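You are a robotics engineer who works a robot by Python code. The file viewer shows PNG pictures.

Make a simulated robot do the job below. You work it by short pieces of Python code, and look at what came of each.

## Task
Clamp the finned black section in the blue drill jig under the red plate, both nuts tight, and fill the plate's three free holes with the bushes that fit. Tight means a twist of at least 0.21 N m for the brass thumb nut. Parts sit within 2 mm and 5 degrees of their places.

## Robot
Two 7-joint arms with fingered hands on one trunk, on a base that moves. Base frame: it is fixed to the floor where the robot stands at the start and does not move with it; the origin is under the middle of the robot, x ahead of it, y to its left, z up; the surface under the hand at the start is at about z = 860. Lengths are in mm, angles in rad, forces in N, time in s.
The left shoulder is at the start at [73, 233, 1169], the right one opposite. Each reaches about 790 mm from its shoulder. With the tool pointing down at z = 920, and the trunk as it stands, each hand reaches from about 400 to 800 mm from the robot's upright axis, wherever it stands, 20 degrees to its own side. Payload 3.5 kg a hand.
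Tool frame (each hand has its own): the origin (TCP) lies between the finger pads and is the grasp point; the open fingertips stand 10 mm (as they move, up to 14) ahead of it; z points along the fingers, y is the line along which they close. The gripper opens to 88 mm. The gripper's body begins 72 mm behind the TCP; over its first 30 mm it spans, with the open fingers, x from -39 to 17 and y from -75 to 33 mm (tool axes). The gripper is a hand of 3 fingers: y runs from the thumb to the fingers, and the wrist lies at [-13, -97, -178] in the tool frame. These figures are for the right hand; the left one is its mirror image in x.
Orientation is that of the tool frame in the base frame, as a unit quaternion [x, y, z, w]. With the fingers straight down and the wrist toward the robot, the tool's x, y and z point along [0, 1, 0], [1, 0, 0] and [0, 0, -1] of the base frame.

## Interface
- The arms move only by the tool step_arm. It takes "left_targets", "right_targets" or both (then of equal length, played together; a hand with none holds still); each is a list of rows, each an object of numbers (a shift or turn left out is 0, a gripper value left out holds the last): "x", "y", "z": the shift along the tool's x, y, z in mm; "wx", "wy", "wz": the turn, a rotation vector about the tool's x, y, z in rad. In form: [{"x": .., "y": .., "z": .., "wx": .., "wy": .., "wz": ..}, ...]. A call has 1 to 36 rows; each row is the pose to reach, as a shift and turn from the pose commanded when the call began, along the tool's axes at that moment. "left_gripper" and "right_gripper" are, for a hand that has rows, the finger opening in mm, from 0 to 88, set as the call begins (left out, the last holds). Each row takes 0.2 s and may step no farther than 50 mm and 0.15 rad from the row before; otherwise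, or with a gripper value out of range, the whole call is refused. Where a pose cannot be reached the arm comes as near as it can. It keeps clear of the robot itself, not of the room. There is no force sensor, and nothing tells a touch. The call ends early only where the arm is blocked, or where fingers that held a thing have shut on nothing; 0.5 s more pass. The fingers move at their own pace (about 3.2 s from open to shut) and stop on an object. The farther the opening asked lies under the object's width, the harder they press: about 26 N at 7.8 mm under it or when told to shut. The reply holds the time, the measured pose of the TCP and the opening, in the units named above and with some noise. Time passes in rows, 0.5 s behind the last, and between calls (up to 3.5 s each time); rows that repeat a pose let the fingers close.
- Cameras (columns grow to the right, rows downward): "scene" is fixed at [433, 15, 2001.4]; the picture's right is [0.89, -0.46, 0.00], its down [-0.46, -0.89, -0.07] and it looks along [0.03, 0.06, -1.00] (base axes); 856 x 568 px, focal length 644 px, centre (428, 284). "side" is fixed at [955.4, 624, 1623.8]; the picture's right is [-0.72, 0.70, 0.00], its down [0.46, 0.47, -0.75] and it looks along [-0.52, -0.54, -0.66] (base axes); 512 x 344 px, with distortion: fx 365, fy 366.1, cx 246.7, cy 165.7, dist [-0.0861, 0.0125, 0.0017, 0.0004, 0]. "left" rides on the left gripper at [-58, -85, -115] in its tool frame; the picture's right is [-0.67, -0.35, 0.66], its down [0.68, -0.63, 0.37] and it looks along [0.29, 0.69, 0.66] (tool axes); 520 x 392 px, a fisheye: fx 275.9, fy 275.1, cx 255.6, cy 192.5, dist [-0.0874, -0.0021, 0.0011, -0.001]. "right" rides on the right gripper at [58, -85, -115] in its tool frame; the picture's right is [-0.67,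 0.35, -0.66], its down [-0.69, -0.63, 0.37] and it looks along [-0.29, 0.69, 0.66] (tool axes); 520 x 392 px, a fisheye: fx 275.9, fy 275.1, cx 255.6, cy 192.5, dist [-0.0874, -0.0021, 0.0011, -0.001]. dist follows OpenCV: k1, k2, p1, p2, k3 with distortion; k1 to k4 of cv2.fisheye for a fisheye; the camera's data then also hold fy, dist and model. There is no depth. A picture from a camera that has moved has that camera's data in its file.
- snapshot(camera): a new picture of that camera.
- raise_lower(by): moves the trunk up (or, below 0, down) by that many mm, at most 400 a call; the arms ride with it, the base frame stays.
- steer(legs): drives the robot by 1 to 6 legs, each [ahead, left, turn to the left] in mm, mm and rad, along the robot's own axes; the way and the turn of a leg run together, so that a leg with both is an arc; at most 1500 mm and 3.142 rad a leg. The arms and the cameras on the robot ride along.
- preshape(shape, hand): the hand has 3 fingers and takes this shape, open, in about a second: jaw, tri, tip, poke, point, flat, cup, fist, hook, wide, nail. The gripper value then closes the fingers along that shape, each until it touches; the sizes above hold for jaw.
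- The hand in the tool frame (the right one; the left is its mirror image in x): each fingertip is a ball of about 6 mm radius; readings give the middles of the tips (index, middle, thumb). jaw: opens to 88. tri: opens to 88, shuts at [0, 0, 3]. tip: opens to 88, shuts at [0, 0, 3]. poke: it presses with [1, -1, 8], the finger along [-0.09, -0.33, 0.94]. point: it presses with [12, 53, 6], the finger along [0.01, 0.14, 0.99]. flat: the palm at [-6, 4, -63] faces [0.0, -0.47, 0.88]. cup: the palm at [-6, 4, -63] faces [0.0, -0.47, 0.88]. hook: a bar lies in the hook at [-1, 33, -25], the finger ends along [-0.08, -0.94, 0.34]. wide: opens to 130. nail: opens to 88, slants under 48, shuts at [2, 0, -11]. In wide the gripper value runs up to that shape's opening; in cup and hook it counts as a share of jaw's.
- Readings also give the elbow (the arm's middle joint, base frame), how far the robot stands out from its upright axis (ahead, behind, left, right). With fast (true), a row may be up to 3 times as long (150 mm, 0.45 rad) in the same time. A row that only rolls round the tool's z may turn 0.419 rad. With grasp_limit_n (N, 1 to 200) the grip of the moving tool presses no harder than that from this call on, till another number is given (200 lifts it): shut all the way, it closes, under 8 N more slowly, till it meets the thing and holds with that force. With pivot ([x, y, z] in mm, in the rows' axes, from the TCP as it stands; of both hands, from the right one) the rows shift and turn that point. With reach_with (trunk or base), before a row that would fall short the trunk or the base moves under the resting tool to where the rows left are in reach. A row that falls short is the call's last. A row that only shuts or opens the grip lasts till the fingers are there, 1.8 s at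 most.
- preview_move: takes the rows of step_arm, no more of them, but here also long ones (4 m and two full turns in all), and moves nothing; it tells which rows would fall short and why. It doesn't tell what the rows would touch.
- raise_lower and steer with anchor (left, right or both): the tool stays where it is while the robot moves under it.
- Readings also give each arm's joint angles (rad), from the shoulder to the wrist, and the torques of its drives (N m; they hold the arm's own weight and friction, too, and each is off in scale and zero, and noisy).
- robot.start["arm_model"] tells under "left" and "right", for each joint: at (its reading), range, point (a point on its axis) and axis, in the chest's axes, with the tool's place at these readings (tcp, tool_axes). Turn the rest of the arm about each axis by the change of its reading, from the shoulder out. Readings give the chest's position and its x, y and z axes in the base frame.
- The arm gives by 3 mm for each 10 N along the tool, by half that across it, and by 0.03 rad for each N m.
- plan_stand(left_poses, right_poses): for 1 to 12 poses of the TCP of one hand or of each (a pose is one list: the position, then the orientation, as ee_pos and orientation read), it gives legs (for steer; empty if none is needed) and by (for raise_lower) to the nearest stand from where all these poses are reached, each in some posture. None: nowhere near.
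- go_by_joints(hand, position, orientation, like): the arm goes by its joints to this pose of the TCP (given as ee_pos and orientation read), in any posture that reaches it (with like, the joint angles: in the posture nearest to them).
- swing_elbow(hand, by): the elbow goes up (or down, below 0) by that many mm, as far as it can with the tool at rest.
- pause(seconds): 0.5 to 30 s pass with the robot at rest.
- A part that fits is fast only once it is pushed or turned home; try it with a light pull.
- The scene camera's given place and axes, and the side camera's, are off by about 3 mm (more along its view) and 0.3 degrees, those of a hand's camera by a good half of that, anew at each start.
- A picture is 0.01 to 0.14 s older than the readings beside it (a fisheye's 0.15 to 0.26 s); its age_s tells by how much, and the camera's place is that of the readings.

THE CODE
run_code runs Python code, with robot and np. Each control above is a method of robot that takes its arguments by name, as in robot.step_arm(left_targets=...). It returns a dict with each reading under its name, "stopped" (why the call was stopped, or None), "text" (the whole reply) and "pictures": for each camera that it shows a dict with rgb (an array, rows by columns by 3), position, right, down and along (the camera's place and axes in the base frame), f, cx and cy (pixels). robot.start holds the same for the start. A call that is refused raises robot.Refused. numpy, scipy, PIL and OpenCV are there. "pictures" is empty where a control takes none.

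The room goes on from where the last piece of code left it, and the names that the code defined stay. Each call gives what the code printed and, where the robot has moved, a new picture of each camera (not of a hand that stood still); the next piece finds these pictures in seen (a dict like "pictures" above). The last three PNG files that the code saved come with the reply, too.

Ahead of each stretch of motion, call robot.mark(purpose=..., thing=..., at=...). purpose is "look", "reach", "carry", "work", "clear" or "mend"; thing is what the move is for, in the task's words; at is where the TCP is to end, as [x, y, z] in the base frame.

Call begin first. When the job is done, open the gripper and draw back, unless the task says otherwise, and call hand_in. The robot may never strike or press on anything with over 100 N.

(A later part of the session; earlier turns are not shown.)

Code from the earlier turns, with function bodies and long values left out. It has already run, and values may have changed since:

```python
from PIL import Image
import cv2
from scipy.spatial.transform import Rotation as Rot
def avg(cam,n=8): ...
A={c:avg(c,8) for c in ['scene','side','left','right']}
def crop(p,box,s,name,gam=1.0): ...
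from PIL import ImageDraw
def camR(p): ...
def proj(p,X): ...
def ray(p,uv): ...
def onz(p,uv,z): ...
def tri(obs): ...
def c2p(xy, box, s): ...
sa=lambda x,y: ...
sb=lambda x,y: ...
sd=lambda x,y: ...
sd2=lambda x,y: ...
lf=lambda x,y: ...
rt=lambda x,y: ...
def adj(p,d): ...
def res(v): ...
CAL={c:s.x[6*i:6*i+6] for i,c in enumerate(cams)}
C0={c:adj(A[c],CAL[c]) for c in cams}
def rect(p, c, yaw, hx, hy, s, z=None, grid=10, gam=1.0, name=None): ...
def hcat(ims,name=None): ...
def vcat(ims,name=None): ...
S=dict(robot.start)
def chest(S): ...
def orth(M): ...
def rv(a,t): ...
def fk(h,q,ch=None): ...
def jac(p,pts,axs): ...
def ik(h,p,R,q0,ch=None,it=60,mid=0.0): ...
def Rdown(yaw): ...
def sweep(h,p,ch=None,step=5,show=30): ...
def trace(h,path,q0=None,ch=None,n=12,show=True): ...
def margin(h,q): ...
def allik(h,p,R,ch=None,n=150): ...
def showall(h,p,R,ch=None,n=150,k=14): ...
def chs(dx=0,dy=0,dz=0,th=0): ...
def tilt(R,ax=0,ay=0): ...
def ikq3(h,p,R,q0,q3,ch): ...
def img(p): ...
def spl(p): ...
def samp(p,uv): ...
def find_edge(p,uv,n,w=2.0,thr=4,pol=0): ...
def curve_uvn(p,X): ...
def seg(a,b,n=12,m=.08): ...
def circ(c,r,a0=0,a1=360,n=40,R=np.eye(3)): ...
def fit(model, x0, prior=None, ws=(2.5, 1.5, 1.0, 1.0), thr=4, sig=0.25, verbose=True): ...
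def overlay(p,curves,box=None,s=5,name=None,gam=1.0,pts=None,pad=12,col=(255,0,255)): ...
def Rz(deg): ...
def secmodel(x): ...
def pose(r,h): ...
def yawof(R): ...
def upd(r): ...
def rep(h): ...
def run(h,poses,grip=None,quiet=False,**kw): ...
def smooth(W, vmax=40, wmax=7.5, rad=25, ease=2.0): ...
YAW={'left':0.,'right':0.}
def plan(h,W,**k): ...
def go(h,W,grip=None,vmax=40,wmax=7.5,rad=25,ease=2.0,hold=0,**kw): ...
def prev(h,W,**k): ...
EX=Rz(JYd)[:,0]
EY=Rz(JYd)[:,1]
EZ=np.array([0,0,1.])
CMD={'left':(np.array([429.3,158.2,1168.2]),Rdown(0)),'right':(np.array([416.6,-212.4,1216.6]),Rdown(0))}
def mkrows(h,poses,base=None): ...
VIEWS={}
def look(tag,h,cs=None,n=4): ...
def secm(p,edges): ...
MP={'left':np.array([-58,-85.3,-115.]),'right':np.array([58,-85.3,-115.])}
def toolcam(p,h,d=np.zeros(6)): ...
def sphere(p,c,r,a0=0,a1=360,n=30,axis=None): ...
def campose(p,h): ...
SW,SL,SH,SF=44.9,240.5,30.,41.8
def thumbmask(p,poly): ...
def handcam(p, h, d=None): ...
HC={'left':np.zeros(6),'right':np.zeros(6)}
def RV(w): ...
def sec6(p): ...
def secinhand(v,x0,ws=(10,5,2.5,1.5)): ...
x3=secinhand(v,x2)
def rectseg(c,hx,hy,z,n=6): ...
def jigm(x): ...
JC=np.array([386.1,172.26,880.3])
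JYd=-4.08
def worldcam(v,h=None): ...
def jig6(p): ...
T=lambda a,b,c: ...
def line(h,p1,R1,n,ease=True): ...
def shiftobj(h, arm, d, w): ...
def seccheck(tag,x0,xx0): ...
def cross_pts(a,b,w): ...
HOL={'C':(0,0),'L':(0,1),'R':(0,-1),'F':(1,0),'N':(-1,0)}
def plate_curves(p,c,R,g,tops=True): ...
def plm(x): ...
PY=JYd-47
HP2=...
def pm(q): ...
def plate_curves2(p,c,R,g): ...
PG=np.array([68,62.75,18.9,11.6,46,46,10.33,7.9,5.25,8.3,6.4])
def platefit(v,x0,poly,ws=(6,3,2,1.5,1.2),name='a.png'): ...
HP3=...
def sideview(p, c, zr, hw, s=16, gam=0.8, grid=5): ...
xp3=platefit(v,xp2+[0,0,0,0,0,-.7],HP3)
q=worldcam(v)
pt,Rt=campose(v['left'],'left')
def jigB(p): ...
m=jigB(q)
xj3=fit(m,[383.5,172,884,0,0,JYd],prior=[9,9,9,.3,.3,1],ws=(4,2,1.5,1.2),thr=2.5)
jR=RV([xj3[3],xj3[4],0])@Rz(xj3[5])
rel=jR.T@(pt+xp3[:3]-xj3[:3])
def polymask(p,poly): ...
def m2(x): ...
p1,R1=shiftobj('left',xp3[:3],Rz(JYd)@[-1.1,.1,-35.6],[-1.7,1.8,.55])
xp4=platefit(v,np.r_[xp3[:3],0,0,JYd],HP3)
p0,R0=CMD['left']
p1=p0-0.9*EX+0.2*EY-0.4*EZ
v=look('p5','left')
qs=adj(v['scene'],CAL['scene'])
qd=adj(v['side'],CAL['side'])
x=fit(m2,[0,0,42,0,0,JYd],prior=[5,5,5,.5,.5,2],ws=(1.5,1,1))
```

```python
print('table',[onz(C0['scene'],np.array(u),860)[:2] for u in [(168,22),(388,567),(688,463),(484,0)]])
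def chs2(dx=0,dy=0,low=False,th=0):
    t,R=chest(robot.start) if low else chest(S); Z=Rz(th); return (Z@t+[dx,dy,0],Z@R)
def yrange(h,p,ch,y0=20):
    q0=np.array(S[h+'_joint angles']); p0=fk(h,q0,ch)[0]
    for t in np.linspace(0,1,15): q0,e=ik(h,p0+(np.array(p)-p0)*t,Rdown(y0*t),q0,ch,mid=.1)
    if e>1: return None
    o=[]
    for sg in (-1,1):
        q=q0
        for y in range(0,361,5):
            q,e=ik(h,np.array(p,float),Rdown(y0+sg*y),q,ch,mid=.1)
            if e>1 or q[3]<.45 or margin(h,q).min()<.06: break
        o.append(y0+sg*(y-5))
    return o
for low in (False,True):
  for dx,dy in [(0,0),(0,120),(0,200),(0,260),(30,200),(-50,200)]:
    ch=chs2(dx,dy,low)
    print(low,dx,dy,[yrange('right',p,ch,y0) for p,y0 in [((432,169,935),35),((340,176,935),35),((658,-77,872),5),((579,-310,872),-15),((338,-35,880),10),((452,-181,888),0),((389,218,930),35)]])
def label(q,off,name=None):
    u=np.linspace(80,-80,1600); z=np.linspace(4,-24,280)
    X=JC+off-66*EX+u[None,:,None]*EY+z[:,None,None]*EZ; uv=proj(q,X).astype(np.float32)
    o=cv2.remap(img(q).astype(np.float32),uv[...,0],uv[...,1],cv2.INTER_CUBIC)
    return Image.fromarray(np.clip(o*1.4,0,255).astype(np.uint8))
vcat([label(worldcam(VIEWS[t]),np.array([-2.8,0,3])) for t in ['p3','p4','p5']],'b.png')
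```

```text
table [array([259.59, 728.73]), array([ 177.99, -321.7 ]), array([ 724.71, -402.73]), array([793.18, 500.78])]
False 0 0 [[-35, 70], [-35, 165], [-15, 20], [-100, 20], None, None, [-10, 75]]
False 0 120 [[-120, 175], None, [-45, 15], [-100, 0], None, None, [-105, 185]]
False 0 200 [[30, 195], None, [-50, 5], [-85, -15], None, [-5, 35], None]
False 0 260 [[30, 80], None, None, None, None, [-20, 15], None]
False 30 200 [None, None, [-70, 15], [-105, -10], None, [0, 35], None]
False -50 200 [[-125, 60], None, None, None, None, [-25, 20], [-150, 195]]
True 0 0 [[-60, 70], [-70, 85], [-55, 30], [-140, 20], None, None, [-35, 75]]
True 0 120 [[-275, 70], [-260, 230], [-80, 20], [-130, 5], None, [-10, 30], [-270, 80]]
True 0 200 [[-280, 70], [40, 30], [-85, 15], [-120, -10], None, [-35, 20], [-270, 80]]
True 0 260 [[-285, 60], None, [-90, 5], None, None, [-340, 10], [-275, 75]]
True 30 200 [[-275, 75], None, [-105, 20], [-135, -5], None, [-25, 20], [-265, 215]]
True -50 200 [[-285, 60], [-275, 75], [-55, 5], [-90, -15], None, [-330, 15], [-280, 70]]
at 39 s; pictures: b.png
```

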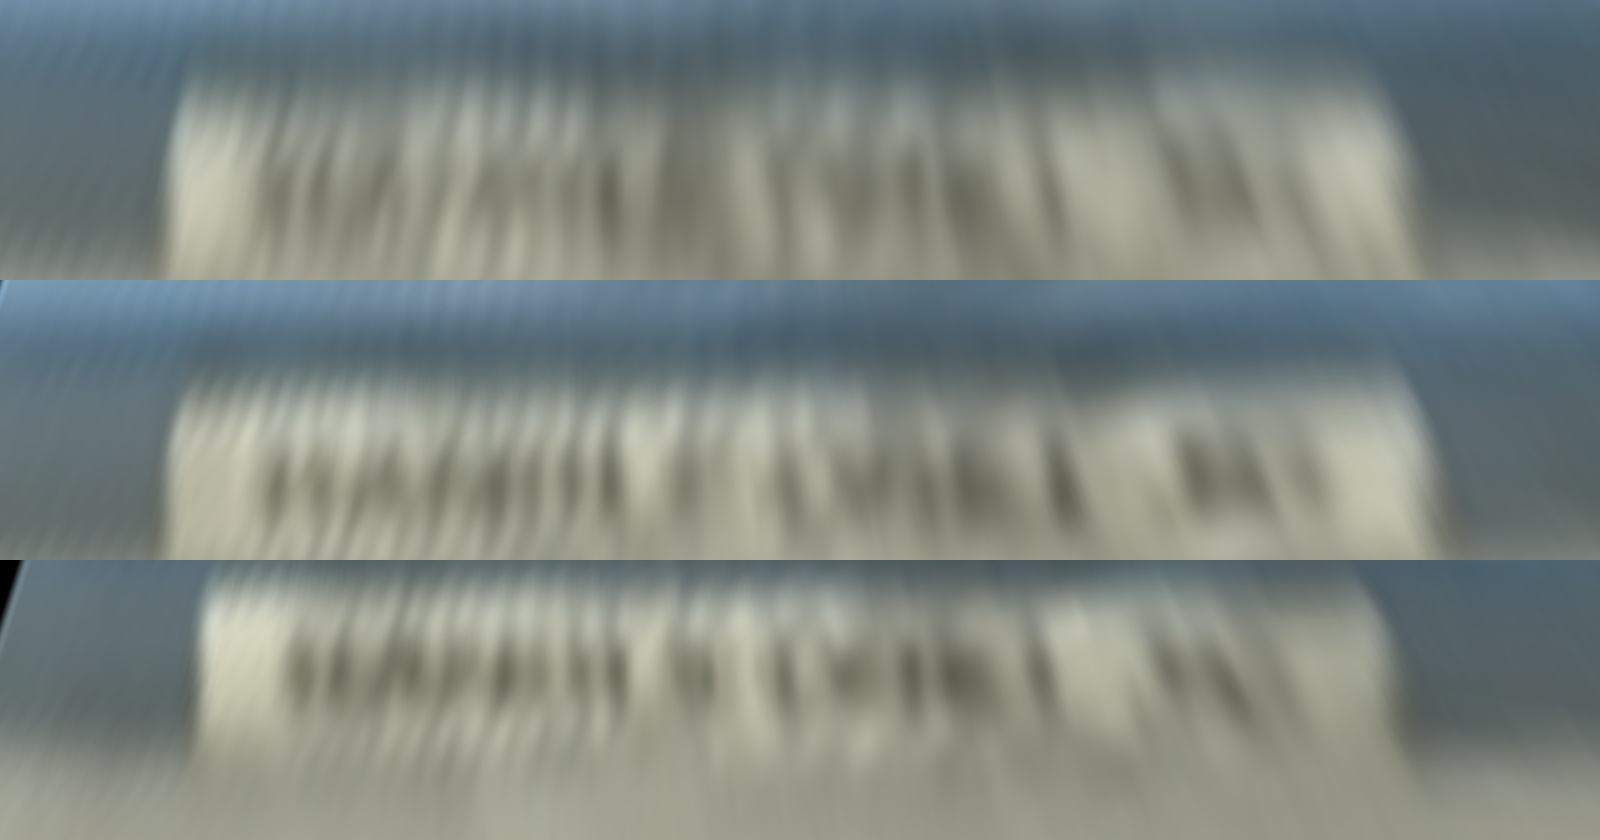

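```python
def table(ch,P_,yaws,q3=-1.15):
    for p in P_:
        row=[]; 
        q=np.array([1.1,.9,q3,1.7,-1.3,1.3,-1.2]); i0=list(yaws).index(0); out={}
        for rng_ in (range(i0,len(yaws)),range(i0,-1,-1)):
            qq=q.copy()
            for i in rng_:
                qq,e=ikq3('right',np.array(p,float),Rdown(yaws[i]),qq,q3,ch); mg=margin('right',qq)
                out[i]='  --  ' if e>1 else '%d:%+.1f'%(mg.argmin()+1,mg.min())
                if i==i0: q=qq.copy()
        print(str(p).ljust(18),' '.join(out[i] for i in range(len(yaws))))
yaws=list(range(-80,181,20))
P_=[(432,169,935),(340,176,935),(340,176,975),(658,-77,872),(579,-310,872),(338,-35,880),(338,-35,940),(452,-181,888),(459,-73,888),(389,218,930)]
for low,dx,dy in [(False,0,0),(False,0,120),(False,0,180),(True,0,120),(True,-40,160),(True,-50,200)]:
    print(low,dx,dy,'\n'+' '*18,' '.join('%6d'%y for y in yaws)); table(chs2(dx,dy,low),P_,yaws)
```

```text
False 0 0 
                      -80    -60    -40    -20      0     20     40     60     80    100    120    140    160    180
(432, 169, 935)      --     --   5:-0.6 5:-0.7 5:-0.6 5:-0.4 5:-0.1 7:-0.1 7:-0.6 7:-1.2 7:-1.8   --     --     --  
(340, 176, 935)    5:-0.5 5:-1.0 5:-1.3 5:-1.2 5:-1.1 5:-0.8 5:-0.5 5:-0.1 7:-0.4 7:-0.9 7:-1.4 7:-1.9 7:-2.4   --  
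(340, 176, 975)    5:-1.1   --     --   5:-1.2 5:-1.0 5:-0.7 5:-0.4 5:-0.0 7:-0.3 7:-0.8 7:-1.3 7:-1.8 7:-2.4 7:-3.0
(658, -77, 872)      --     --     --   5:+0.0 5:+0.2 7:-0.1   --     --     --     --     --     --     --     --  
(579, -310, 872)   5:-0.2 5:-0.2 5:-0.1 5:+0.0 5:+0.3 7:-0.1 7:-1.0 7:-1.7   --     --     --     --     --     --  
(338, -35, 880)      --     --     --   5:-1.4 5:-1.0 5:-0.7 5:-0.3 7:-0.1 7:-0.5 7:-1.1 7:-1.6 7:-2.0 7:-2.4 7:-2.9
(338, -35, 940)      --     --     --     --   5:-1.0 5:-0.6 5:-0.2 7:+0.0 7:-0.4 7:-1.0 7:-1.5 7:-1.9 7:-2.3 7:-2.8
(452, -181, 888)   5:-0.8 5:-0.7 5:-0.6 5:-0.5 5:-0.3 5:-0.0 7:+0.1 7:-0.6 7:-1.3 7:-1.8 7:-2.2 7:-2.7 7:-3.1 7:-3.5
(459, -73, 888)    5:-0.9 5:-0.9 5:-0.8 5:-0.6 5:-0.4 5:-0.2 5:+0.2 7:-0.4 7:-1.0 7:-1.6 7:-2.0 7:-2.5 7:-3.0 7:-3.5
(389, 218, 930)      --     --   5:-0.4 5:-0.7 5:-0.7 5:-0.5 5:-0.3 7:-0.0 7:-0.5 7:-1.1 7:-1.7   --     --     --  
False 0 120 
                      -80    -60    -40    -20      0     20     40     60     80    100    120    140    160    180
(432, 169, 935)      --   5:-1.3 5:-1.0 5:-0.8 5:-0.6 5:-0.4 5:-0.1 7:-0.1 7:-0.6 7:-1.2 7:-1.7 7:-2.2 7:-2.8 7:-3.4
(340, 176, 935)      --     --     --     --   5:-1.2 5:-0.8 5:-0.4 5:-0.0 7:-0.4 7:-0.9 7:-1.4 7:-1.9 7:-2.3 7:-2.8
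(340, 176, 975)      --     --     --     --   5:-1.1 5:-0.7 5:-0.3 5:+0.1 7:-0.3 7:-0.8 7:-1.3 7:-1.8 7:-2.2 7:-2.7
(658, -77, 872)      --     --   5:-0.1 5:+0.1 5:+0.3 7:-0.2 7:-1.2   --     --     --     --     --     --     --  
(579, -310, 872)   5:-0.0 5:+0.0 5:+0.1 5:+0.3 7:+0.1 7:-0.8 7:-1.6   --     --     --     --     --     --     --  
(338, -35, 880)      --     --   5:-1.3 5:-0.9 5:-0.7 5:-0.4 5:-0.1 7:-0.1 7:-0.8 7:-1.4 7:-1.8 7:-2.2 7:-2.6 7:-3.0
(338, -35, 940)      --     --     --   5:-0.9 5:-0.6 5:-0.3 5:+0.0 7:-0.1 7:-0.7 7:-1.3 7:-1.8 7:-2.1 7:-2.5 7:-2.9
(452, -181, 888)   5:-0.4 5:-0.4 5:-0.3 5:-0.2 5:-0.0 5:+0.3 7:-0.4 7:-1.2 7:-1.7 7:-2.2 7:-2.6 7:-3.0 7:-3.4 7:-3.8
(459, -73, 888)    5:-0.7 5:-0.7 5:-0.6 5:-0.4 5:-0.2 5:+0.0 7:+0.0 7:-0.7 7:-1.3 7:-1.8 7:-2.3 7:-2.7 7:-3.1 7:-3.6
(389, 218, 930)      --     --   5:-1.3 5:-1.1 5:-0.9 5:-0.6 5:-0.3 7:-0.0 7:-0.5 7:-1.0 7:-1.6 7:-2.1 7:-2.6 7:-3.1
False 0 180 
                      -80    -60    -40    -20      0     20     40     60     80    100    120    140    160    180
(432, 169, 935)      --     --   5:-1.1 5:-0.8 5:-0.6 5:-0.3 5:+0.0 7:-0.1 7:-0.7 7:-1.3 7:-1.8 7:-2.3 7:-2.7 7:-3.2
(340, 176, 935)      --     --     --     --   5:-1.1 5:-0.7 5:-0.3 7:+0.0 7:-0.4 7:-0.9 7:-1.4 7:-1.9 7:-2.3 7:-2.8
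(340, 176, 975)      --     --     --     --   5:-1.0 5:-0.6 5:-0.2 7:+0.1 7:-0.3 7:-0.9 7:-1.4 7:-1.8 7:-2.3 7:-2.7
(658, -77, 872)      --     --   5:-0.0 5:+0.1 7:+0.3 7:-0.5   --     --     --     --     --     --     --     --  
(579, -310, 872)   5:+0.1 5:+0.1 5:+0.3 7:+0.4 7:-0.4 7:-1.3   --     --     --     --     --     --     --     --  
(338, -35, 880)      --   5:-1.2 5:-0.9 5:-0.7 5:-0.5 5:-0.3 5:+0.1 7:-0.3 7:-1.1 7:-1.6 7:-2.0 7:-2.4 7:-2.7 7:-3.1
(338, -35, 940)      --     --   5:-0.9 5:-0.6 5:-0.4 5:-0.1 4:+0.1 7:-0.3 7:-1.0 7:-1.6 7:-2.0 7:-2.3 7:-2.7 7:-3.0
(452, -181, 888)   5:-0.3 5:-0.3 5:-0.2 5:-0.1 5:+0.1 7:+0.2 7:-0.8 7:-1.5 7:-2.0 7:-2.4 7:-2.8 7:-3.2 7:-3.6 7:-3.9
(459, -73, 888)    5:-0.5 5:-0.5 5:-0.4 5:-0.3 5:-0.1 5:+0.2 7:-0.2 7:-0.9 7:-1.6 7:-2.0 7:-2.4 7:-2.9 7:-3.3 7:-3.7
(389, 218, 930)      --     --     --   5:-1.1 5:-0.8 5:-0.5 5:-0.2 7:-0.0 7:-0.5 7:-1.1 7:-1.6 7:-2.1 7:-2.5 7:-3.0
True 0 120 
                      -80    -60    -40    -20      0     20     40     60     80    100    120    140    160    180
(432, 169, 935)      --     --     --   5:-0.8 5:-0.5 5:-0.2 5:+0.1 7:+0.0 7:-0.4 7:-1.0 7:-1.5 7:-2.0 7:-2.5 7:-3.0
(340, 176, 935)      --     --     --     --     --   5:-1.9 5:-2.1 5:-2.1 7:-2.6 7:-3.1 7:-3.5 7:-3.8 7:-4.0 7:-4.2
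(340, 176, 975)      --     --     --     --   5:-1.0 5:-0.3 5:-0.0 4:+0.3 7:-0.1 7:-0.6 7:-1.1 7:-1.6 7:-2.0 7:-2.5
(658, -77, 872)    5:-0.2 5:-0.2 5:-0.1 5:+0.0 5:+0.3 7:-0.0 7:-0.7 7:-1.4   --     --     --     --     --     --  
(579, -310, 872)   5:-0.1 5:+0.0 5:+0.2 5:+0.4 7:+0.2 7:-0.6 7:-1.3 7:-1.9 7:-2.6   --     --     --     --     --  
(338, -35, 880)      --     --     --   5:-1.1 5:-0.6 5:-0.3 4:-0.0 7:+0.0 7:-0.6 7:-1.2 7:-1.7 7:-2.0 7:-2.4 7:-2.8
(338, -35, 940)      --     --     --   5:-0.8 5:-0.3 4:-0.2 4:-0.1 4:-0.0 7:-0.6 7:-1.2 7:-1.6 7:-2.0 7:-2.4 7:-2.7
(452, -181, 888)   5:-0.4 5:-0.3 5:-0.2 5:-0.0 5:+0.2 4:+0.4 7:-0.3 7:-1.1 7:-1.6 7:-2.0 7:-2.4 7:-2.8 7:-3.2 7:-3.6
(459, -73, 888)      --   5:-0.7 5:-0.5 5:-0.3 5:-0.1 5:+0.2 7:+0.1 7:-0.5 7:-1.2 7:-1.7 7:-2.1 7:-2.5 7:-2.9 7:-3.4
(389, 218, 930)      --     --     --     --   5:-0.8 5:-0.4 5:-0.1 7:+0.1 7:-0.3 7:-0.8 7:-1.3 7:-1.8 7:-2.3 7:-2.8
True -40 160 
                      -80    -60    -40    -20      0     20     40     60     80    100    120    140    160    180
(432, 169, 935)      --     --   5:-1.0 5:-0.6 5:-0.3 5:-0.0 5:+0.2 7:-0.1 7:-0.6 7:-1.2 7:-1.7 7:-2.2 7:-2.7 7:-3.3
(340, 176, 935)      --     --     --     --   5:-0.7 5:-0.3 5:-0.0 7:+0.2 7:-0.3 7:-0.8 7:-1.3 7:-1.8 7:-2.2 7:-2.7
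(340, 176, 975)      --     --     --     --   5:-0.5 5:-0.1 5:+0.1 7:+0.2 7:-0.3 7:-0.8 7:-1.3 7:-1.8 7:-2.2 7:-2.7
(658, -77, 872)      --   5:-0.1 5:+0.0 5:+0.2 7:+0.2 7:-0.3 7:-1.1   --     --     --     --     --     --     --  
(579, -310, 872)   5:+0.0 5:+0.1 5:+0.3 7:+0.4 7:-0.2 7:-1.0 7:-1.7   --     --     --     --     --     --     --  
(338, -35, 880)      --     --   5:-0.9 5:-0.5 5:-0.3 5:-0.0 4:+0.1 7:-0.3 7:-0.9 7:-1.5 7:-1.9 7:-2.3 7:-2.6 7:-3.0
(338, -35, 940)      --     --   5:-0.6 5:-0.3 4:-0.1 4:-0.0 4:+0.0 7:-0.3 7:-1.0 7:-1.5 7:-1.9 7:-2.2 7:-2.6 7:-3.0
(452, -181, 888)   5:-0.2 5:-0.2 5:-0.0 5:+0.1 5:+0.3 7:+0.2 7:-0.6 7:-1.3 7:-1.8 7:-2.2 7:-2.7 7:-3.1 7:-3.6 7:-4.0
(459, -73, 888)    5:-0.6 5:-0.4 5:-0.3 5:-0.1 5:+0.1 5:+0.4 7:-0.1 7:-0.8 7:-1.4 7:-1.9 7:-2.3 7:-2.8 7:-3.2 7:-3.7
(389, 218, 930)      --     --     --   5:-0.9 5:-0.5 5:-0.2 5:+0.1 7:+0.1 7:-0.4 7:-1.0 7:-1.5 7:-2.0 7:-2.5 7:-3.0
True -50 200 
                      -80    -60    -40    -20      0     20     40     60     80    100    120    140    160    180
(432, 169, 935)      --     --   5:-0.8 5:-0.5 5:-0.2 5:+0.0 7:+0.3 7:-0.2 7:-0.7 7:-1.3 7:-1.8 7:-2.3 7:-2.8 7:-3.4
(340, 176, 935)      --     --     --     --   5:-0.6 5:-0.2 5:+0.1 7:+0.1 7:-0.4 7:-0.9 7:-1.4 7:-1.9 7:-2.3 7:-2.8
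(340, 176, 975)      --     --     --     --   5:-0.3 5:-0.0 4:+0.2 7:+0.1 7:-0.4 7:-0.9 7:-1.4 7:-1.9 7:-2.3 7:-2.8
(658, -77, 872)      --   5:+0.0 5:+0.1 5:+0.3 7:+0.1 7:-0.5 7:-1.5   --     --     --     --     --     --     --  
(579, -310, 872)   5:+0.1 5:+0.2 5:+0.4 7:+0.2 7:-0.5 7:-1.3   --     --     --     --     --     --     --     --  
(338, -35, 880)      --   5:-0.9 5:-0.6 5:-0.4 5:-0.2 4:+0.1 4:+0.2 7:-0.5 7:-1.2 7:-1.7 7:-2.1 7:-2.4 7:-2.8 7:-3.2
(338, -35, 940)      --   5:-0.8 5:-0.3 5:-0.1 4:-0.0 4:+0.0 4:+0.1 7:-0.6 7:-1.2 7:-1.6 7:-2.0 7:-2.4 7:-2.8 7:-3.2
(452, -181, 888)   5:-0.1 5:-0.1 5:+0.1 5:+0.2 5:+0.5 7:-0.1 7:-0.9 7:-1.5 7:-2.0 7:-2.4 7:-2.9 7:-3.4 7:-3.8 7:-4.3
(459, -73, 888)    5:-0.4 5:-0.3 5:-0.2 5:-0.0 5:+0.2 7:+0.3 7:-0.3 7:-1.0 7:-1.6 7:-2.0 7:-2.5 7:-2.9 7:-3.4 7:-3.9
(389, 218, 930)      --     --     --   5:-0.8 5:-0.4 5:-0.2 5:+0.1 7:+0.0 7:-0.5 7:-1.1 7:-1.6 7:-2.0 7:-2.5 7:-3.0
at 39 s; pictures: none, as the robot has not moved
```

```python
def table(ch,P_,yaws,q3=-1.15):
    for p in P_:
        q=np.array([1.1,.9,q3,1.7,1.3,-1.3,1.2]); i0=list(yaws).index(20); out={}
        for rng_ in (range(i0,len(yaws)),range(i0,-1,-1)):
            qq=q.copy()
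            for i in rng_:
                qq,e=ikq3('right',np.array(p,float),Rdown(yaws[i]),qq,q3,ch); mg=margin('right',qq)
                out[i]='  --  ' if e>1 else '%d:%+.1f'%(mg.argmin()+1,mg.min())
                if e>1: qq[3]=.8
                if i==i0: q=qq.copy()
        print(str(p).ljust(18),' '.join(out[i] for i in range(len(yaws))))
yaws=list(range(-60,221,20))
for low,dx,dy in [(False,0,0),(False,0,120),(False,0,180),(False,25,160),(True,0,120),(True,-40,160)]:
    print(low,dx,dy,'\n'+' '*18,' '.join('%6d'%y for y in yaws)); table(chs2(dx,dy,low),P_,yaws)
```

```text
40, 176, 935)    7:-0.7 7:-0.4 2:+0.1 2:+0.2 2:+0.3 2:+0.4 2:+0.5 2:+0.5 2:+0.5 2:+0.5 2:+0.4 2:+0.2   --     --     --  
(340, 176, 975)      --     --   7:-0.1 2:+0.2 2:+0.3 2:+0.4 2:+0.5 2:+0.6 2:+0.6 2:+0.5 2:+0.4 2:+0.3 2:+0.1   --     --  
(658, -77, 872)      --     --   4:+0.4 4:+0.6 4:+0.6   --     --     --     --     --     --     --     --     --     --  
(579, -310, 872)   7:+0.6 7:+1.0 4:+1.1 4:+1.1 4:+1.2 5:+0.9 5:+0.5   --     --     --     --     --     --     --     --  
(338, -35, 880)      --     --   6:+0.3 4:+0.4 4:+0.3 4:+0.4 4:+0.4 4:+0.5 4:+0.6 4:+0.8 5:+0.7 5:+0.6 5:+0.5 6:+0.3 6:-0.2
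(338, -35, 940)      --     --     --   4:+0.3 4:+0.2 4:+0.2 4:+0.3 4:+0.4 4:+0.5 4:+0.7 5:+0.6 5:+0.4 5:+0.3 5:+0.2   --  
(452, -181, 888)   7:-0.2 7:+0.3 4:+0.5 4:+0.5 4:+0.5 4:+0.6 4:+0.8 5:+0.9 5:+0.6 5:+0.5 5:+0.4 5:+0.3 5:+0.3 6:+0.3 6:+0.1
(459, -73, 888)    7:-0.3 7:+0.2 7:+0.7 4:+0.7 4:+0.7 4:+0.7 4:+0.8 4:+1.0 5:+0.8 5:+0.6 5:+0.4 5:+0.4 5:+0.4 6:+0.3 6:+0.2
(389, 218, 930)      --   2:-0.3 2:-0.0 2:+0.1 2:+0.2 2:+0.3 2:+0.4 2:+0.4 2:+0.4 2:+0.2   --     --     --     --     --  
False 0 120 
                      -60    -40    -20      0     20     40     60     80    100    120    140    160    180    200    220
(432, 169, 935)    7:-0.9 7:-0.1 7:+0.4 2:+0.7 4:+0.7 4:+0.7 4:+0.8 2:+0.9 2:+0.9 5:+0.7 5:+0.5 5:+0.3 5:+0.3   --     --  
(340, 176, 935)      --     --     --   6:+0.4 4:+0.5 4:+0.4 4:+0.5 4:+0.6 4:+0.7 2:+0.8 5:+0.7 5:+0.5 5:+0.4 5:+0.2 6:-0.1
(340, 176, 975)      --     --     --   6:+0.2 4:+0.4 4:+0.4 4:+0.4 4:+0.5 4:+0.6 4:+0.8 5:+0.6 5:+0.4 5:+0.3 5:+0.1   --  
(658, -77, 872)      --   4:+0.6 4:+0.8 4:+0.8 4:+0.7 4:+0.4   --     --     --     --     --     --     --     --     --  
(579, -310, 872)   7:+0.9 4:+1.2 4:+1.2 4:+1.1 5:+0.8 5:+0.4   --     --     --     --     --     --     --     --     --  
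(338, -35, 880)      --   7:-0.2 4:+0.2 4:+0.2 4:+0.2 4:+0.2 4:+0.3 4:+0.5 4:+0.6 4:+0.7 5:+0.6 5:+0.5 5:+0.4 5:+0.4 6:-0.0
(338, -35, 940)      --     --   4:+0.1 4:+0.1 4:+0.1 4:+0.1 4:+0.2 4:+0.3 4:+0.5 4:+0.6 5:+0.5 5:+0.4 5:+0.3 5:+0.2 6:-0.3
(452, -181, 888)   7:+0.2 4:+0.6 4:+0.5 4:+0.5 4:+0.6 4:+0.7 5:+0.8 5:+0.5 5:+0.4 5:+0.3 5:+0.3 5:+0.3 5:+0.3 6:+0.3 6:+0.3
(459, -73, 888)    7:-0.1 7:+0.4 4:+0.6 4:+0.5 4:+0.6 4:+0.7 4:+0.8 5:+0.8 5:+0.6 5:+0.4 5:+0.4 5:+0.3 5:+0.3 6:+0.3 6:+0.1
(389, 218, 930)      --   7:-0.4 7:+0.3 2:+0.5 2:+0.6 2:+0.7 2:+0.8 2:+0.8 2:+0.7 2:+0.7 2:+0.6 2:+0.4 2:+0.3   --     --  
False 0 180 
                      -60    -40    -20      0     20     40     60     80    100    120    140    160    180    200    220
(432, 169, 935)      --   7:-0.2 7:+0.4 4:+0.6 4:+0.6 4:+0.6 4:+0.7 4:+0.8 5:+0.9 5:+0.6 5:+0.5 5:+0.3 5:+0.3 5:+0.2 6:-0.1
(340, 176, 935)      --     --     --   4:+0.4 4:+0.3 4:+0.3 4:+0.4 4:+0.5 4:+0.6 4:+0.7 5:+0.6 5:+0.5 5:+0.3 5:+0.2   --  
(340, 176, 975)      --     --     --   6:+0.3 4:+0.2 4:+0.2 4:+0.3 4:+0.4 4:+0.5 4:+0.7 5:+0.5 5:+0.4 5:+0.2 5:+0.1   --  
(658, -77, 872)      --   4:+0.7 4:+0.8 4:+0.8 4:+0.7   --     --     --     --     --     --     --     --     --     --  
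(579, -310, 872)   4:+0.9 4:+1.0 4:+1.0 4:+0.9 5:+0.5   --     --     --     --     --     --     --     --     --     --  
(338, -35, 880)    7:-0.7 7:+0.1 4:+0.2 4:+0.2 4:+0.2 4:+0.3 4:+0.4 4:+0.5 4:+0.6 5:+0.6 5:+0.5 5:+0.5 5:+0.4 5:+0.4 6:+0.1
(338, -35, 940)      --   7:-0.2 4:+0.0 4:+0.0 4:+0.1 4:+0.1 4:+0.2 4:+0.4 4:+0.5 5:+0.5 5:+0.4 5:+0.3 5:+0.3 5:+0.2 6:-0.0
(452, -181, 888)   7:+0.4 4:+0.6 4:+0.6 4:+0.6 4:+0.7 4:+0.8 5:+0.5 5:+0.3 5:+0.2 5:+0.2 5:+0.2 5:+0.3 5:+0.4 6:+0.4 6:+0.4
(459, -73, 888)    7:+0.1 7:+0.5 4:+0.5 4:+0.5 4:+0.6 4:+0.7 4:+0.8 5:+0.6 5:+0.4 5:+0.3 5:+0.3 5:+0.3 5:+0.3 6:+0.3 6:+0.2
(389, 218, 930)      --     --   7:+0.2 4:+0.6 4:+0.6 4:+0.6 4:+0.6 4:+0.7 4:+0.9 5:+0.8 5:+0.6 5:+0.4 5:+0.3 5:+0.2 6:-0.0
False 25 160 
                      -60    -40    -20      0     20     40     60     80    100    120    140    160    180    200    220
(432, 169, 935)      --     --   7:+0.3 4:+0.6 4:+0.5 4:+0.5 4:+0.6 4:+0.7 4:+0.9 5:+0.7 5:+0.5 5:+0.4 5:+0.3 5:+0.2 6:-0.1
(340, 176, 935)      --     --     --   6:+0.3 4:+0.3 4:+0.3 4:+0.3 4:+0.4 4:+0.5 4:+0.7 5:+0.7 5:+0.5 5:+0.4 5:+0.2   --  
(340, 176, 975)      --     --     --   6:-0.1 4:+0.2 4:+0.2 4:+0.3 4:+0.3 4:+0.5 4:+0.6 5:+0.6 5:+0.4 5:+0.3 5:+0.1   --  
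(658, -77, 872)    4:+0.6 4:+0.9 4:+1.0 4:+1.0 4:+0.9 4:+0.7   --     --     --     --     --     --     --     --     --  
(579, -310, 872)   7:+1.0 4:+1.2 4:+1.2 4:+1.1 5:+0.7 5:+0.3   --     --     --     --     --     --     --     --     --  
(338, -35, 880)      --   7:-0.1 4:+0.1 4:+0.1 4:+0.1 4:+0.2 4:+0.3 4:+0.4 4:+0.5 4:+0.6 5:+0.6 5:+0.5 5:+0.5 5:+0.4 6:+0.0
(338, -35, 940)      --     --   4:-0.0 4:-0.1 4:-0.0 4:+0.0 4:+0.1 4:+0.3 4:+0.4 4:+0.5 5:+0.5 5:+0.4 5:+0.3 5:+0.2 6:-0.1
(452, -181, 888)   7:+0.2 4:+0.5 4:+0.5 4:+0.5 4:+0.6 4:+0.7 5:+0.6 5:+0.4 5:+0.3 5:+0.3 5:+0.3 5:+0.3 5:+0.3 6:+0.4 6:+0.3
(459, -73, 888)    7:-0.1 7:+0.4 4:+0.5 4:+0.4 4:+0.5 4:+0.6 4:+0.7 5:+0.7 5:+0.5 5:+0.4 5:+0.3 5:+0.3 5:+0.3 6:+0.3 6:+0.1
(389, 218, 930)      --     --   6:+0.1 6:+0.5 4:+0.5 4:+0.5 4:+0.6 4:+0.7 4:+0.8 2:+0.8 5:+0.6 5:+0.5 5:+0.4 5:+0.3 6:-0.0
True 0 120 
                      -60    -40    -20      0     20     40     60     80    100    120    140    160    180    200    220
(432, 169, 935)      --     --   7:-0.1 7:+0.5 4:+0.5 4:+0.5 4:+0.6 4:+0.7 4:+0.8 5:+0.6 5:+0.3 5:+0.2 5:+0.0 5:-0.2   --  
(340, 176, 935)      --     --     --     --   4:+0.3 4:+0.2 4:+0.3 4:+0.4 4:+0.5 4:+0.6 5:+0.5 5:+0.3 5:+0.1 5:-0.0 5:-0.4
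(340, 176, 975)      --     --     --   7:-0.4 4:+0.3 4:+0.2 4:+0.3 4:+0.3 4:+0.5 4:+0.6 5:+0.4 5:+0.2 5:+0.0 5:-0.1 5:-0.5
(658, -77, 872)    7:+0.6 7:+0.9 2:+1.1 4:+1.2 4:+1.2 5:+1.0 5:+0.6   --     --     --     --     --     --     --     --  
(579, -310, 872)   7:+0.8 4:+1.0 4:+1.0 4:+1.0 5:+0.9 5:+0.5 5:+0.2   --     --     --     --     --     --     --     --  
(338, -35, 880)      --     --   7:-0.1 4:-0.1 4:-0.1 4:-0.0 4:+0.1 4:+0.2 4:+0.3 4:+0.4 5:+0.4 5:+0.3 5:+0.2 5:+0.1 5:-0.2
(338, -35, 940)      --     --   7:-0.4 4:-0.2 4:-0.2 4:-0.1 4:-0.0 4:+0.1 4:+0.2 4:+0.4 5:+0.3 5:+0.1 5:+0.0 5:-0.1 5:-0.4
(452, -181, 888)   7:-0.0 4:+0.3 4:+0.3 4:+0.3 4:+0.4 4:+0.5 4:+0.6 5:+0.4 5:+0.3 5:+0.2 5:+0.1 5:+0.0 5:+0.0 5:-0.0 6:-0.2
(459, -73, 888)    7:-0.6 7:+0.1 4:+0.3 4:+0.3 4:+0.3 4:+0.4 4:+0.5 4:+0.7 5:+0.5 5:+0.3 5:+0.2 5:+0.1 5:+0.0 5:-0.1   --  
(389, 218, 930)      --     --     --   6:+0.3 4:+0.5 4:+0.5 4:+0.5 4:+0.6 4:+0.8 5:+0.7 5:+0.4 5:+0.3 5:+0.1 5:-0.1   --  
True -40 160 
                      -60    -40    -20      0     20     40     60     80    100    120    140    160    180    200    220
(432, 169, 935)      --   7:-0.5 7:+0.2 4:+0.6 4:+0.5 4:+0.6 4:+0.6 4:+0.8 5:+0.7 5:+0.4 5:+0.3 5:+0.1 5:-0.1 5:-0.4   --  
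(340, 176, 935)      --     --     --   7:+0.2 4:+0.3 4:+0.3 4:+0.3 4:+0.4 4:+0.6 5:+0.6 5:+0.4 5:+0.2 5:+0.1 5:-0.1   --  
(340, 176, 975)      --     --     --   7:+0.2 4:+0.2 4:+0.2 4:+0.3 4:+0.4 4:+0.5 5:+0.5 5:+0.3 5:+0.1 5:-0.0 5:-0.2   --  
(658, -77, 872)    4:+0.5 4:+0.8 4:+1.0 4:+1.0 4:+0.9 4:+0.6   --     --     --     --     --     --     --     --     --  
(579, -310, 872)   7:+1.0 4:+1.2 4:+1.2 4:+1.1 5:+0.7 5:+0.3   --     --     --     --     --     --     --     --     --  
(338, -35, 880)      --   7:-0.4 4:+0.0 4:-0.0 4:+0.0 4:+0.1 4:+0.2 4:+0.3 4:+0.5 5:+0.4 5:+0.3 5:+0.2 5:+0.1 5:+0.0 5:-0.2
(338, -35, 940)      --   7:-0.5 4:-0.0 4:-0.1 4:-0.0 4:+0.0 4:+0.2 4:+0.3 4:+0.4 5:+0.3 5:+0.2 5:+0.1 5:-0.0 5:-0.2   --  
(452, -181, 888)   7:+0.3 4:+0.5 4:+0.4 4:+0.5 4:+0.6 4:+0.7 5:+0.5 5:+0.3 5:+0.2 5:+0.1 5:+0.0 5:-0.0 5:-0.0 6:-0.1 6:-0.1
(459, -73, 888)    7:-0.1 7:+0.4 4:+0.4 4:+0.4 4:+0.5 4:+0.6 4:+0.7 5:+0.5 5:+0.3 5:+0.2 5:+0.1 5:+0.0 5:-0.0 5:-0.2   --  
(389, 218, 930)      --     --   7:-0.1 6:+0.5 4:+0.5 4:+0.5 4:+0.6 4:+0.7 4:+0.8 5:+0.6 5:+0.4 5:+0.2 5:+0.0 5:-0.2   --
at 39 s; pictures: none, as the robot has not moved
```

```python
p0,R0=CMD['left']; YAW['left']=PY
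robot.mark(purpose='clear',thing='red plate',at=[410.,390.,970.])
corr=Rot.from_matrix(Rdown(PY).T@R0).as_rotvec()
ps=plan('left',[(p0+[0,0,48],PY),((410,260,970),-55)],vmax=25,rad=20)
ps=[(p,R@Rot.from_rotvec(corr*max(0,1-i/(len(ps)-1))).as_matrix()) for i,(p,R) in enumerate(ps)]
r=run('left',ps); YAW['left']=-55
before={h:pose(S,h) for h in CMD}; b0=np.array(S['robot x, y, heading'])
robot.mark(purpose='reach',thing='brass thumb nut',at=[658.,-77.,873.])
r=robot.steer(legs=[[0,130,0]]); upd(r); print(r['text'])
```

```text
t=40.5 left pos [407.8 259.5 971.1] yaw -55.0 err [-2.2 -0.5  1.1] rot [-0.07  0.22  0.02] open 77.8 stopped None
   q [ 0.78  1.46 -1.01  2.05  1.77 -0.77 -0.07] tq [9.09 7.55 7.37 1.24 0.12 0.26 0.11] tips [[-5.3, 44.3, 3.3], [8.6, 45.0, 4.3], [-0.2, -44.5, 2.0]]
time: 42.3
left_ee_pos: [408.3, 390.2, 970.1]
left_orientation: [0.953, 0.302, -0.002, 0.003]
left_opening: 77.8
left_shape: jaw
left_fingertips: [[-5.3, 44.3, 3.3], [8.6, 45.0, 4.3], [-0.2, -44.5, 2.0]]
left_joint angles: [0.775, 1.464, -1.009, 2.056, 1.768, -0.763, -0.066]
left_joint torques: [8.64, 7.91, 7.65, 1.48, 0.21, 0.41, 0.08]
left_elbow: [150.0, 648.0, 1234.0]
right_ee_pos: [415.2, -81.4, 1217.0]
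right_orientation: [0.707, 0.707, -0.002, -0.002]
right_opening: 87.6
right_shape: jaw
right_fingertips: [[5.0, 48.9, 2.5], [-9.1, 50.1, 3.3], [0.3, -50.0, 1.8]]
right_joint angles: [1.595, 1.449, -1.023, 2.26, -2.267, 1.766, -2.471]
right_joint torques: [12.95, 4.64, 3.02, -1.13, -0.43, -0.31, 0.12]
right_elbow: [197.5, -355.0, 1350.8]
trunk travel left (down, up): [-319.0, 136.0]
robot x, y, heading: [-1.8, 129.8, 0.001]
stands out: [480.0, 230.0, 592.0, 540.0]
chest position: [-12.3, 131.6, 1242.4]
chest axes: [[0.9986, -0.0001, -0.0524], [-0.0001, 1.0, -0.0032], [0.0524, 0.0032, 0.9986]]
at 42 s; pictures: scene, right, left, side
```

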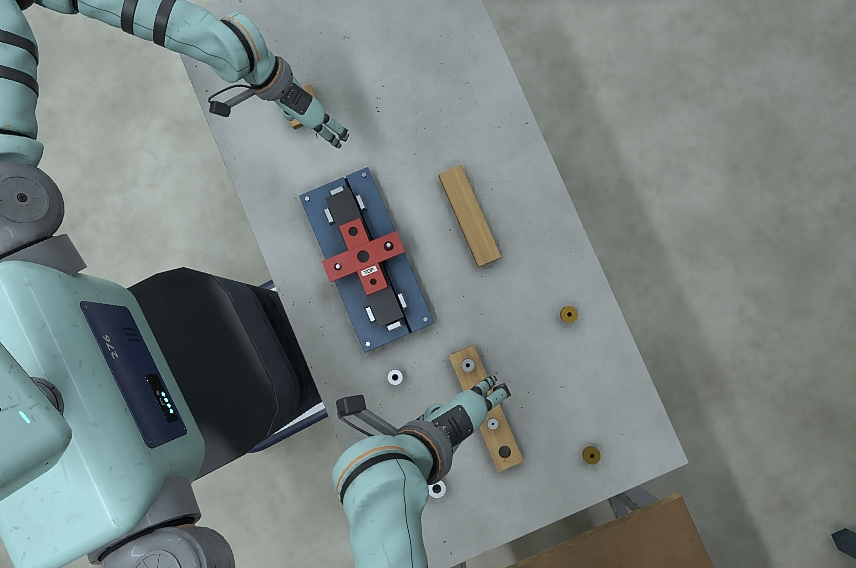

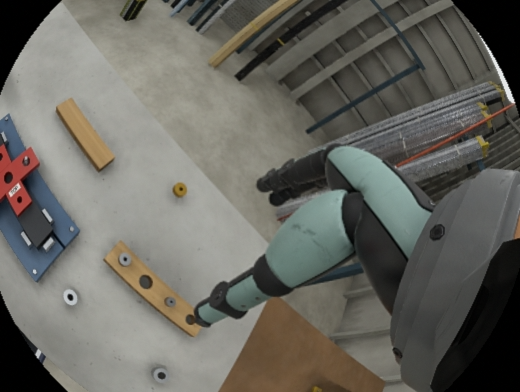

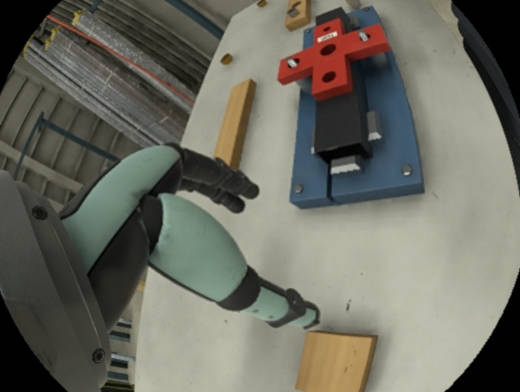

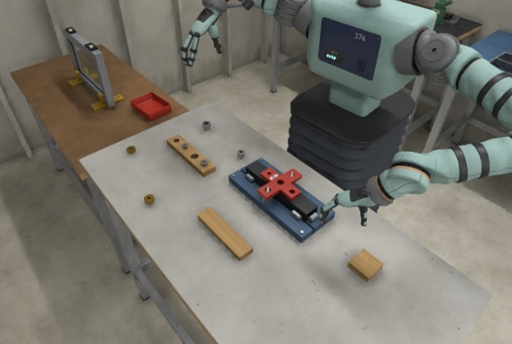

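```python
CMD['left']=(CMD['left'][0]+[0,131,0],CMD['left'][1])
v=look('n0','right',['right','left','scene','side'],6)
def plate_top(p,c,R,g,cam0=None):
    a,b,w,t,hx,hy=g[:6]; V=cross_pts(a,b,w); cam=Rz(JYd).T@(p['position']-JC); L=[]
    for i in range(12):
        u,v_=np.array(V[i]),np.array(V[(i+1)%12]); d=v_-u; nrm=np.array([d[1],-d[0]])
        if nrm@(cam[:2]-u)<0: L.append(seg(np.r_[u,0],np.r_[v_,0],8,.15))
    for k,r_ in list(zip(HOL,g[6:11]))[:3]: L.append(circ((HOL[k][0]*hx,HOL[k][1]*hy,0),r_,n=24))
    return [(p,X@R.T+c) for X in L]
qs=adj(v['scene'],CAL['scene']); qd=adj(v['side'],CAL['side'])
x=fit(lambda x:sum([plate_top(p,JC+Rz(JYd)@x[:3],Rz(x[3]),PG) for p in (qs,qd)],[]),[0,0,43,-5],ws=(1.5,1,1))
PLC=JC+Rz(JYd)@x[:3]; PLY=x[3]; print(PLC)
for h in ('left','right'):
    q=worldcam(v,h); x=fit(lambda x:plate_top(q,x[:3],Rz(x[3]),PG),np.r_[PLC+([-3,0,3] if h=='left' else 0),PLY],ws=(3,2,1.5,1)); print(h,x[:3]-PLC)
hcat([crop(v['left'],(270,0,410,110),7,None,.9),crop(A['right'],(120,130,160,170),10,None,.9),crop(VIEWS['s1']['left'],(410,14,450,54),10,None,.8)],'a.png')
N1=np.array([658.5,-76.6,872.]); NY=5.
qq,e=ikq3('right',N1+90*EZ,Rdown(NY),[1.1,.9,-1.15,1.7,1.3,-1.3,1.2],-1.15,chest(S)); print(qq,e)
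```

```text
fit [-0.48 -0.18 43.64 -5.02] 
 sd [0.06 0.06 0.15 0.07] n 245 med px 0.114
[385.6  172.12 923.94]
fit [381.94 176.53 927.69  -4.67] 
 sd [0.2  0.53 0.34 0.09] n 120 med px 0.218
left [-3.66  4.42  3.75]
fit [388.98 176.6  921.83  -5.03] 
 sd [0.2  0.43 0.98 0.15] n 80 med px 0.108
right [ 3.38  4.48 -2.11]
[ 1.21  0.73 -1.15  1.09  1.28 -1.03  0.93] 0.005426817436967452
at 42 s; pictures: a.png
```

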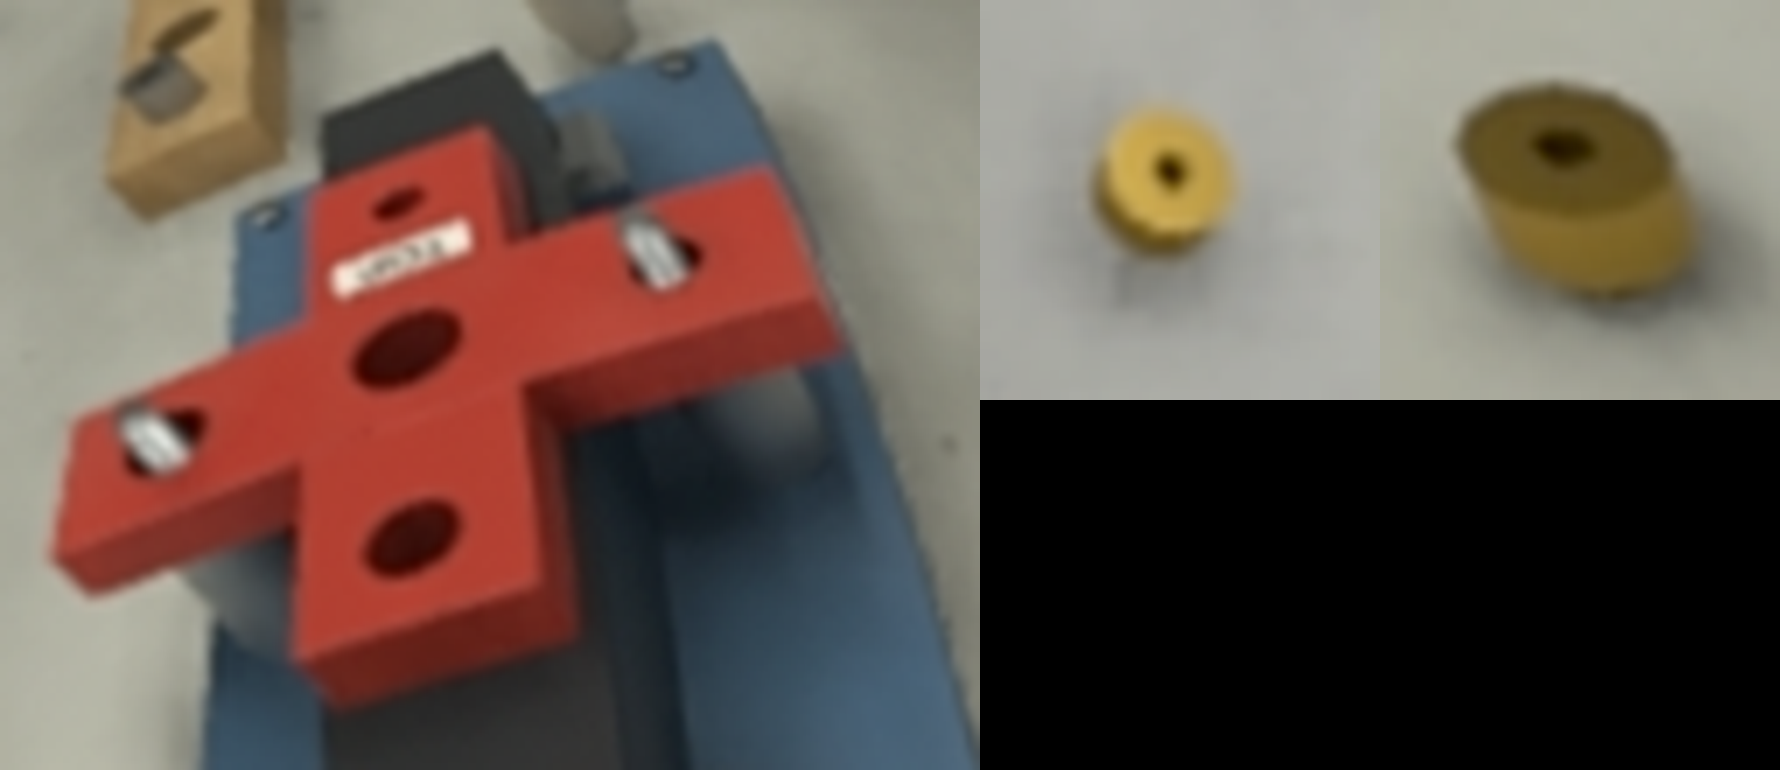

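```python
q0=np.array(S['right_joint angles'])
for t in np.linspace(0,1,11):
    p,R,pts,_=fk('right',q0+(qq-q0)*t); print(p.round(0),R[:,2].round(2),(p+R@MP['right']).round(0),pts[6].round(0))
HC0=HC['left']; HC['left']=np.zeros(6); q=handcam(VIEWS['s3']['left'],'left'); HC['left']=HC0
u=np.linspace(-125,0,1250); z=np.linspace(5,-50,550); R=RV(x3[3:6])
X=x3[:3]+R[:,0]*(-SW/2)+u[None,:,None]*R[:,1]+z[:,None,None]*R[:,2]; uv=proj(q,X).astype(np.float32)
o=cv2.remap(img(q).astype(np.float32),uv[...,0],uv[...,1],cv2.INTER_CUBIC)
im=Image.fromarray(np.clip(o*2.2,0,255).astype(np.uint8)); d=ImageDraw.Draw(im)
for zz in range(0,-50,-2): d.text((2,(5-zz)*10-5),str(zz),fill=(255,0,0)); d.line([30,(5-zz)*10,60,(5-zz)*10],fill=(255,0,0))
im.save('a.png')
```

```text
[ 412.  -81. 1219.] [ 0. -0. -1.] [ 327.  -22. 1334.] [ 349.  -93. 1353.]
[ 411.  -14. 1213.] [-0.2   0.42 -0.89] [ 361.   -4. 1359.] [ 374.  -77. 1342.]
[ 418.   47. 1234.] [-0.3   0.78 -0.54] [ 409.   -2. 1381.] [ 399.  -62. 1335.]
[ 446.   88. 1275.] [-0.2   0.98 -0.07] [ 468.  -18. 1386.] [ 428.  -50. 1330.]
[ 502.   99. 1314.] [0.11 0.93 0.35] [ 527.  -46. 1362.] [ 461.  -44. 1323.]
[ 577.   80. 1327.] [0.54 0.66 0.52] [ 570.  -73. 1309.] [ 499.  -45. 1311.]
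[ 652.   39. 1301.] [0.89 0.28 0.36] [ 587.  -88. 1241.] [ 536.  -54. 1287.]
[ 706.   -9. 1235.] [ 1.   -0.05 -0.05] [ 583.  -84. 1178.] [ 569.  -66. 1251.]
[ 724.  -50. 1143.] [ 0.82 -0.22 -0.53] [ 571.  -66. 1131.] [ 592.  -80. 1203.]
[ 706.  -73. 1046.] [ 0.43 -0.19 -0.88] [ 565.  -44. 1101.] [ 601.  -90. 1150.]
[658. -77. 962.] [ 0. -0. -1.] [ 568.  -26. 1077.] [ 596.  -95. 1096.]
at 42 s; pictures: a.png
```

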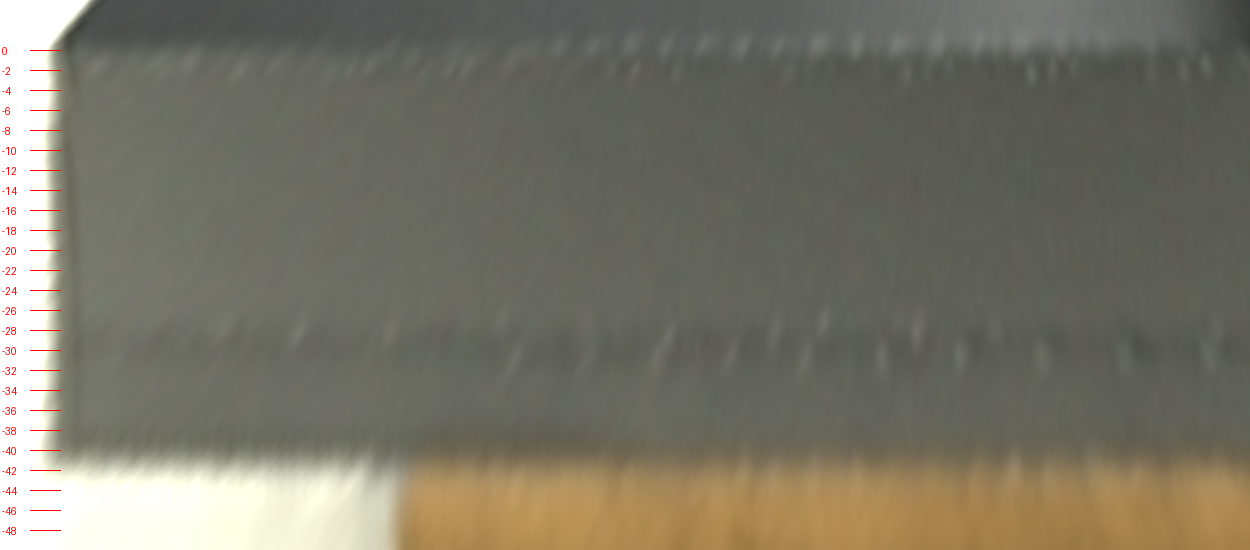

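```python
ql=worldcam(v,'left')
def stack(x):
    # x: left-cam offset (3), rot (3), jig z, section dx,dy,top, plate dx,dy,top,yaw, thickness
    p=adj(ql,np.r_[x[:3],np.radians(x[3:6])]); R=Rz(JYd); J=JC+[0,0,x[6]]; hw,hl=66.,150.
    W=lambda X:X@R.T+J; o=[]
    jl=[seg((hw,40,0),(hw,hl,0),14),seg((-hw,40,0),(-hw,hl,0),14),seg((-hw,hl,0),(15,hl,0),14),seg((28,hl,0),(hw,hl,0),8)]
    o+=[(p,W(X)) for X in jl]+[(qs,W(X)) for X in jl]+[(qd,W(X)) for X in jl]
    s=np.array([x[7],x[8],x[9]])
    sl=[seg((22.5,70,0),(22.5,120,0),10),seg((-22.5,70,0),(-22.5,120,0),10),seg((-22.5,120,0),(22.5,120,0),10)]
    sr=[seg((22.5,-70,0),(22.5,-120,0),10),seg((-22.5,-70,0),(-22.5,-120,0),10),seg((-22.5,-120,0),(22.5,-120,0),10)]
    o+=[(p,W(X+s)) for X in sl+sr[1:]]+[(qs,W(X+s)) for X in sl[1:]+sr[1:2]]+[(qd,W(X+s)) for X in sl+sr]
    c=W(np.array(x[10:13])); Rp=Rz(x[13])
    for pp in (p,qs,qd): o+=plate_top(pp,c,Rp,PG)
    for a,b in [((-68,18.9),(-25,18.9)),((30,18.9),(68,18.9)),((-18.9,62.75),(18.9,62.75))]:
        for z in (0,-x[14]): o.append((p,seg(np.r_[a,z],np.r_[b,z],10)@Rp.T+c))
    return o
x=fit(stack,[3.5,-4,-3.7,0,0,0,0,0,0,31,-.4,-.2,43,-5,12],prior=[5,5,5,.3,.3,.3,2,2,2,3,2,2,3,2,2],ws=(2,1.5,1,1),thr=2.5)
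o=stack(x); overlay(o[0][0],[X for p,X in o if p is o[0][0]],s=7,name='a.png',gam=.6)
crop(VIEWS['p1']['left'],(270,0,410,125),9,'b.png',.6)
```

```text
fit [ 1.68 -5.35  0.39  0.75 -0.04  0.23  0.99 -0.47  0.46 29.65 -0.57 -0.17 42.39 -4.97 11.41] 
 sd [0.35 0.16 0.33 0.05 0.07 0.05 0.15 0.1  0.11 0.17 0.05 0.06 0.15 0.05 0.09] n 703 med px 0.141
at 42 s; pictures: a.png, b.png
```

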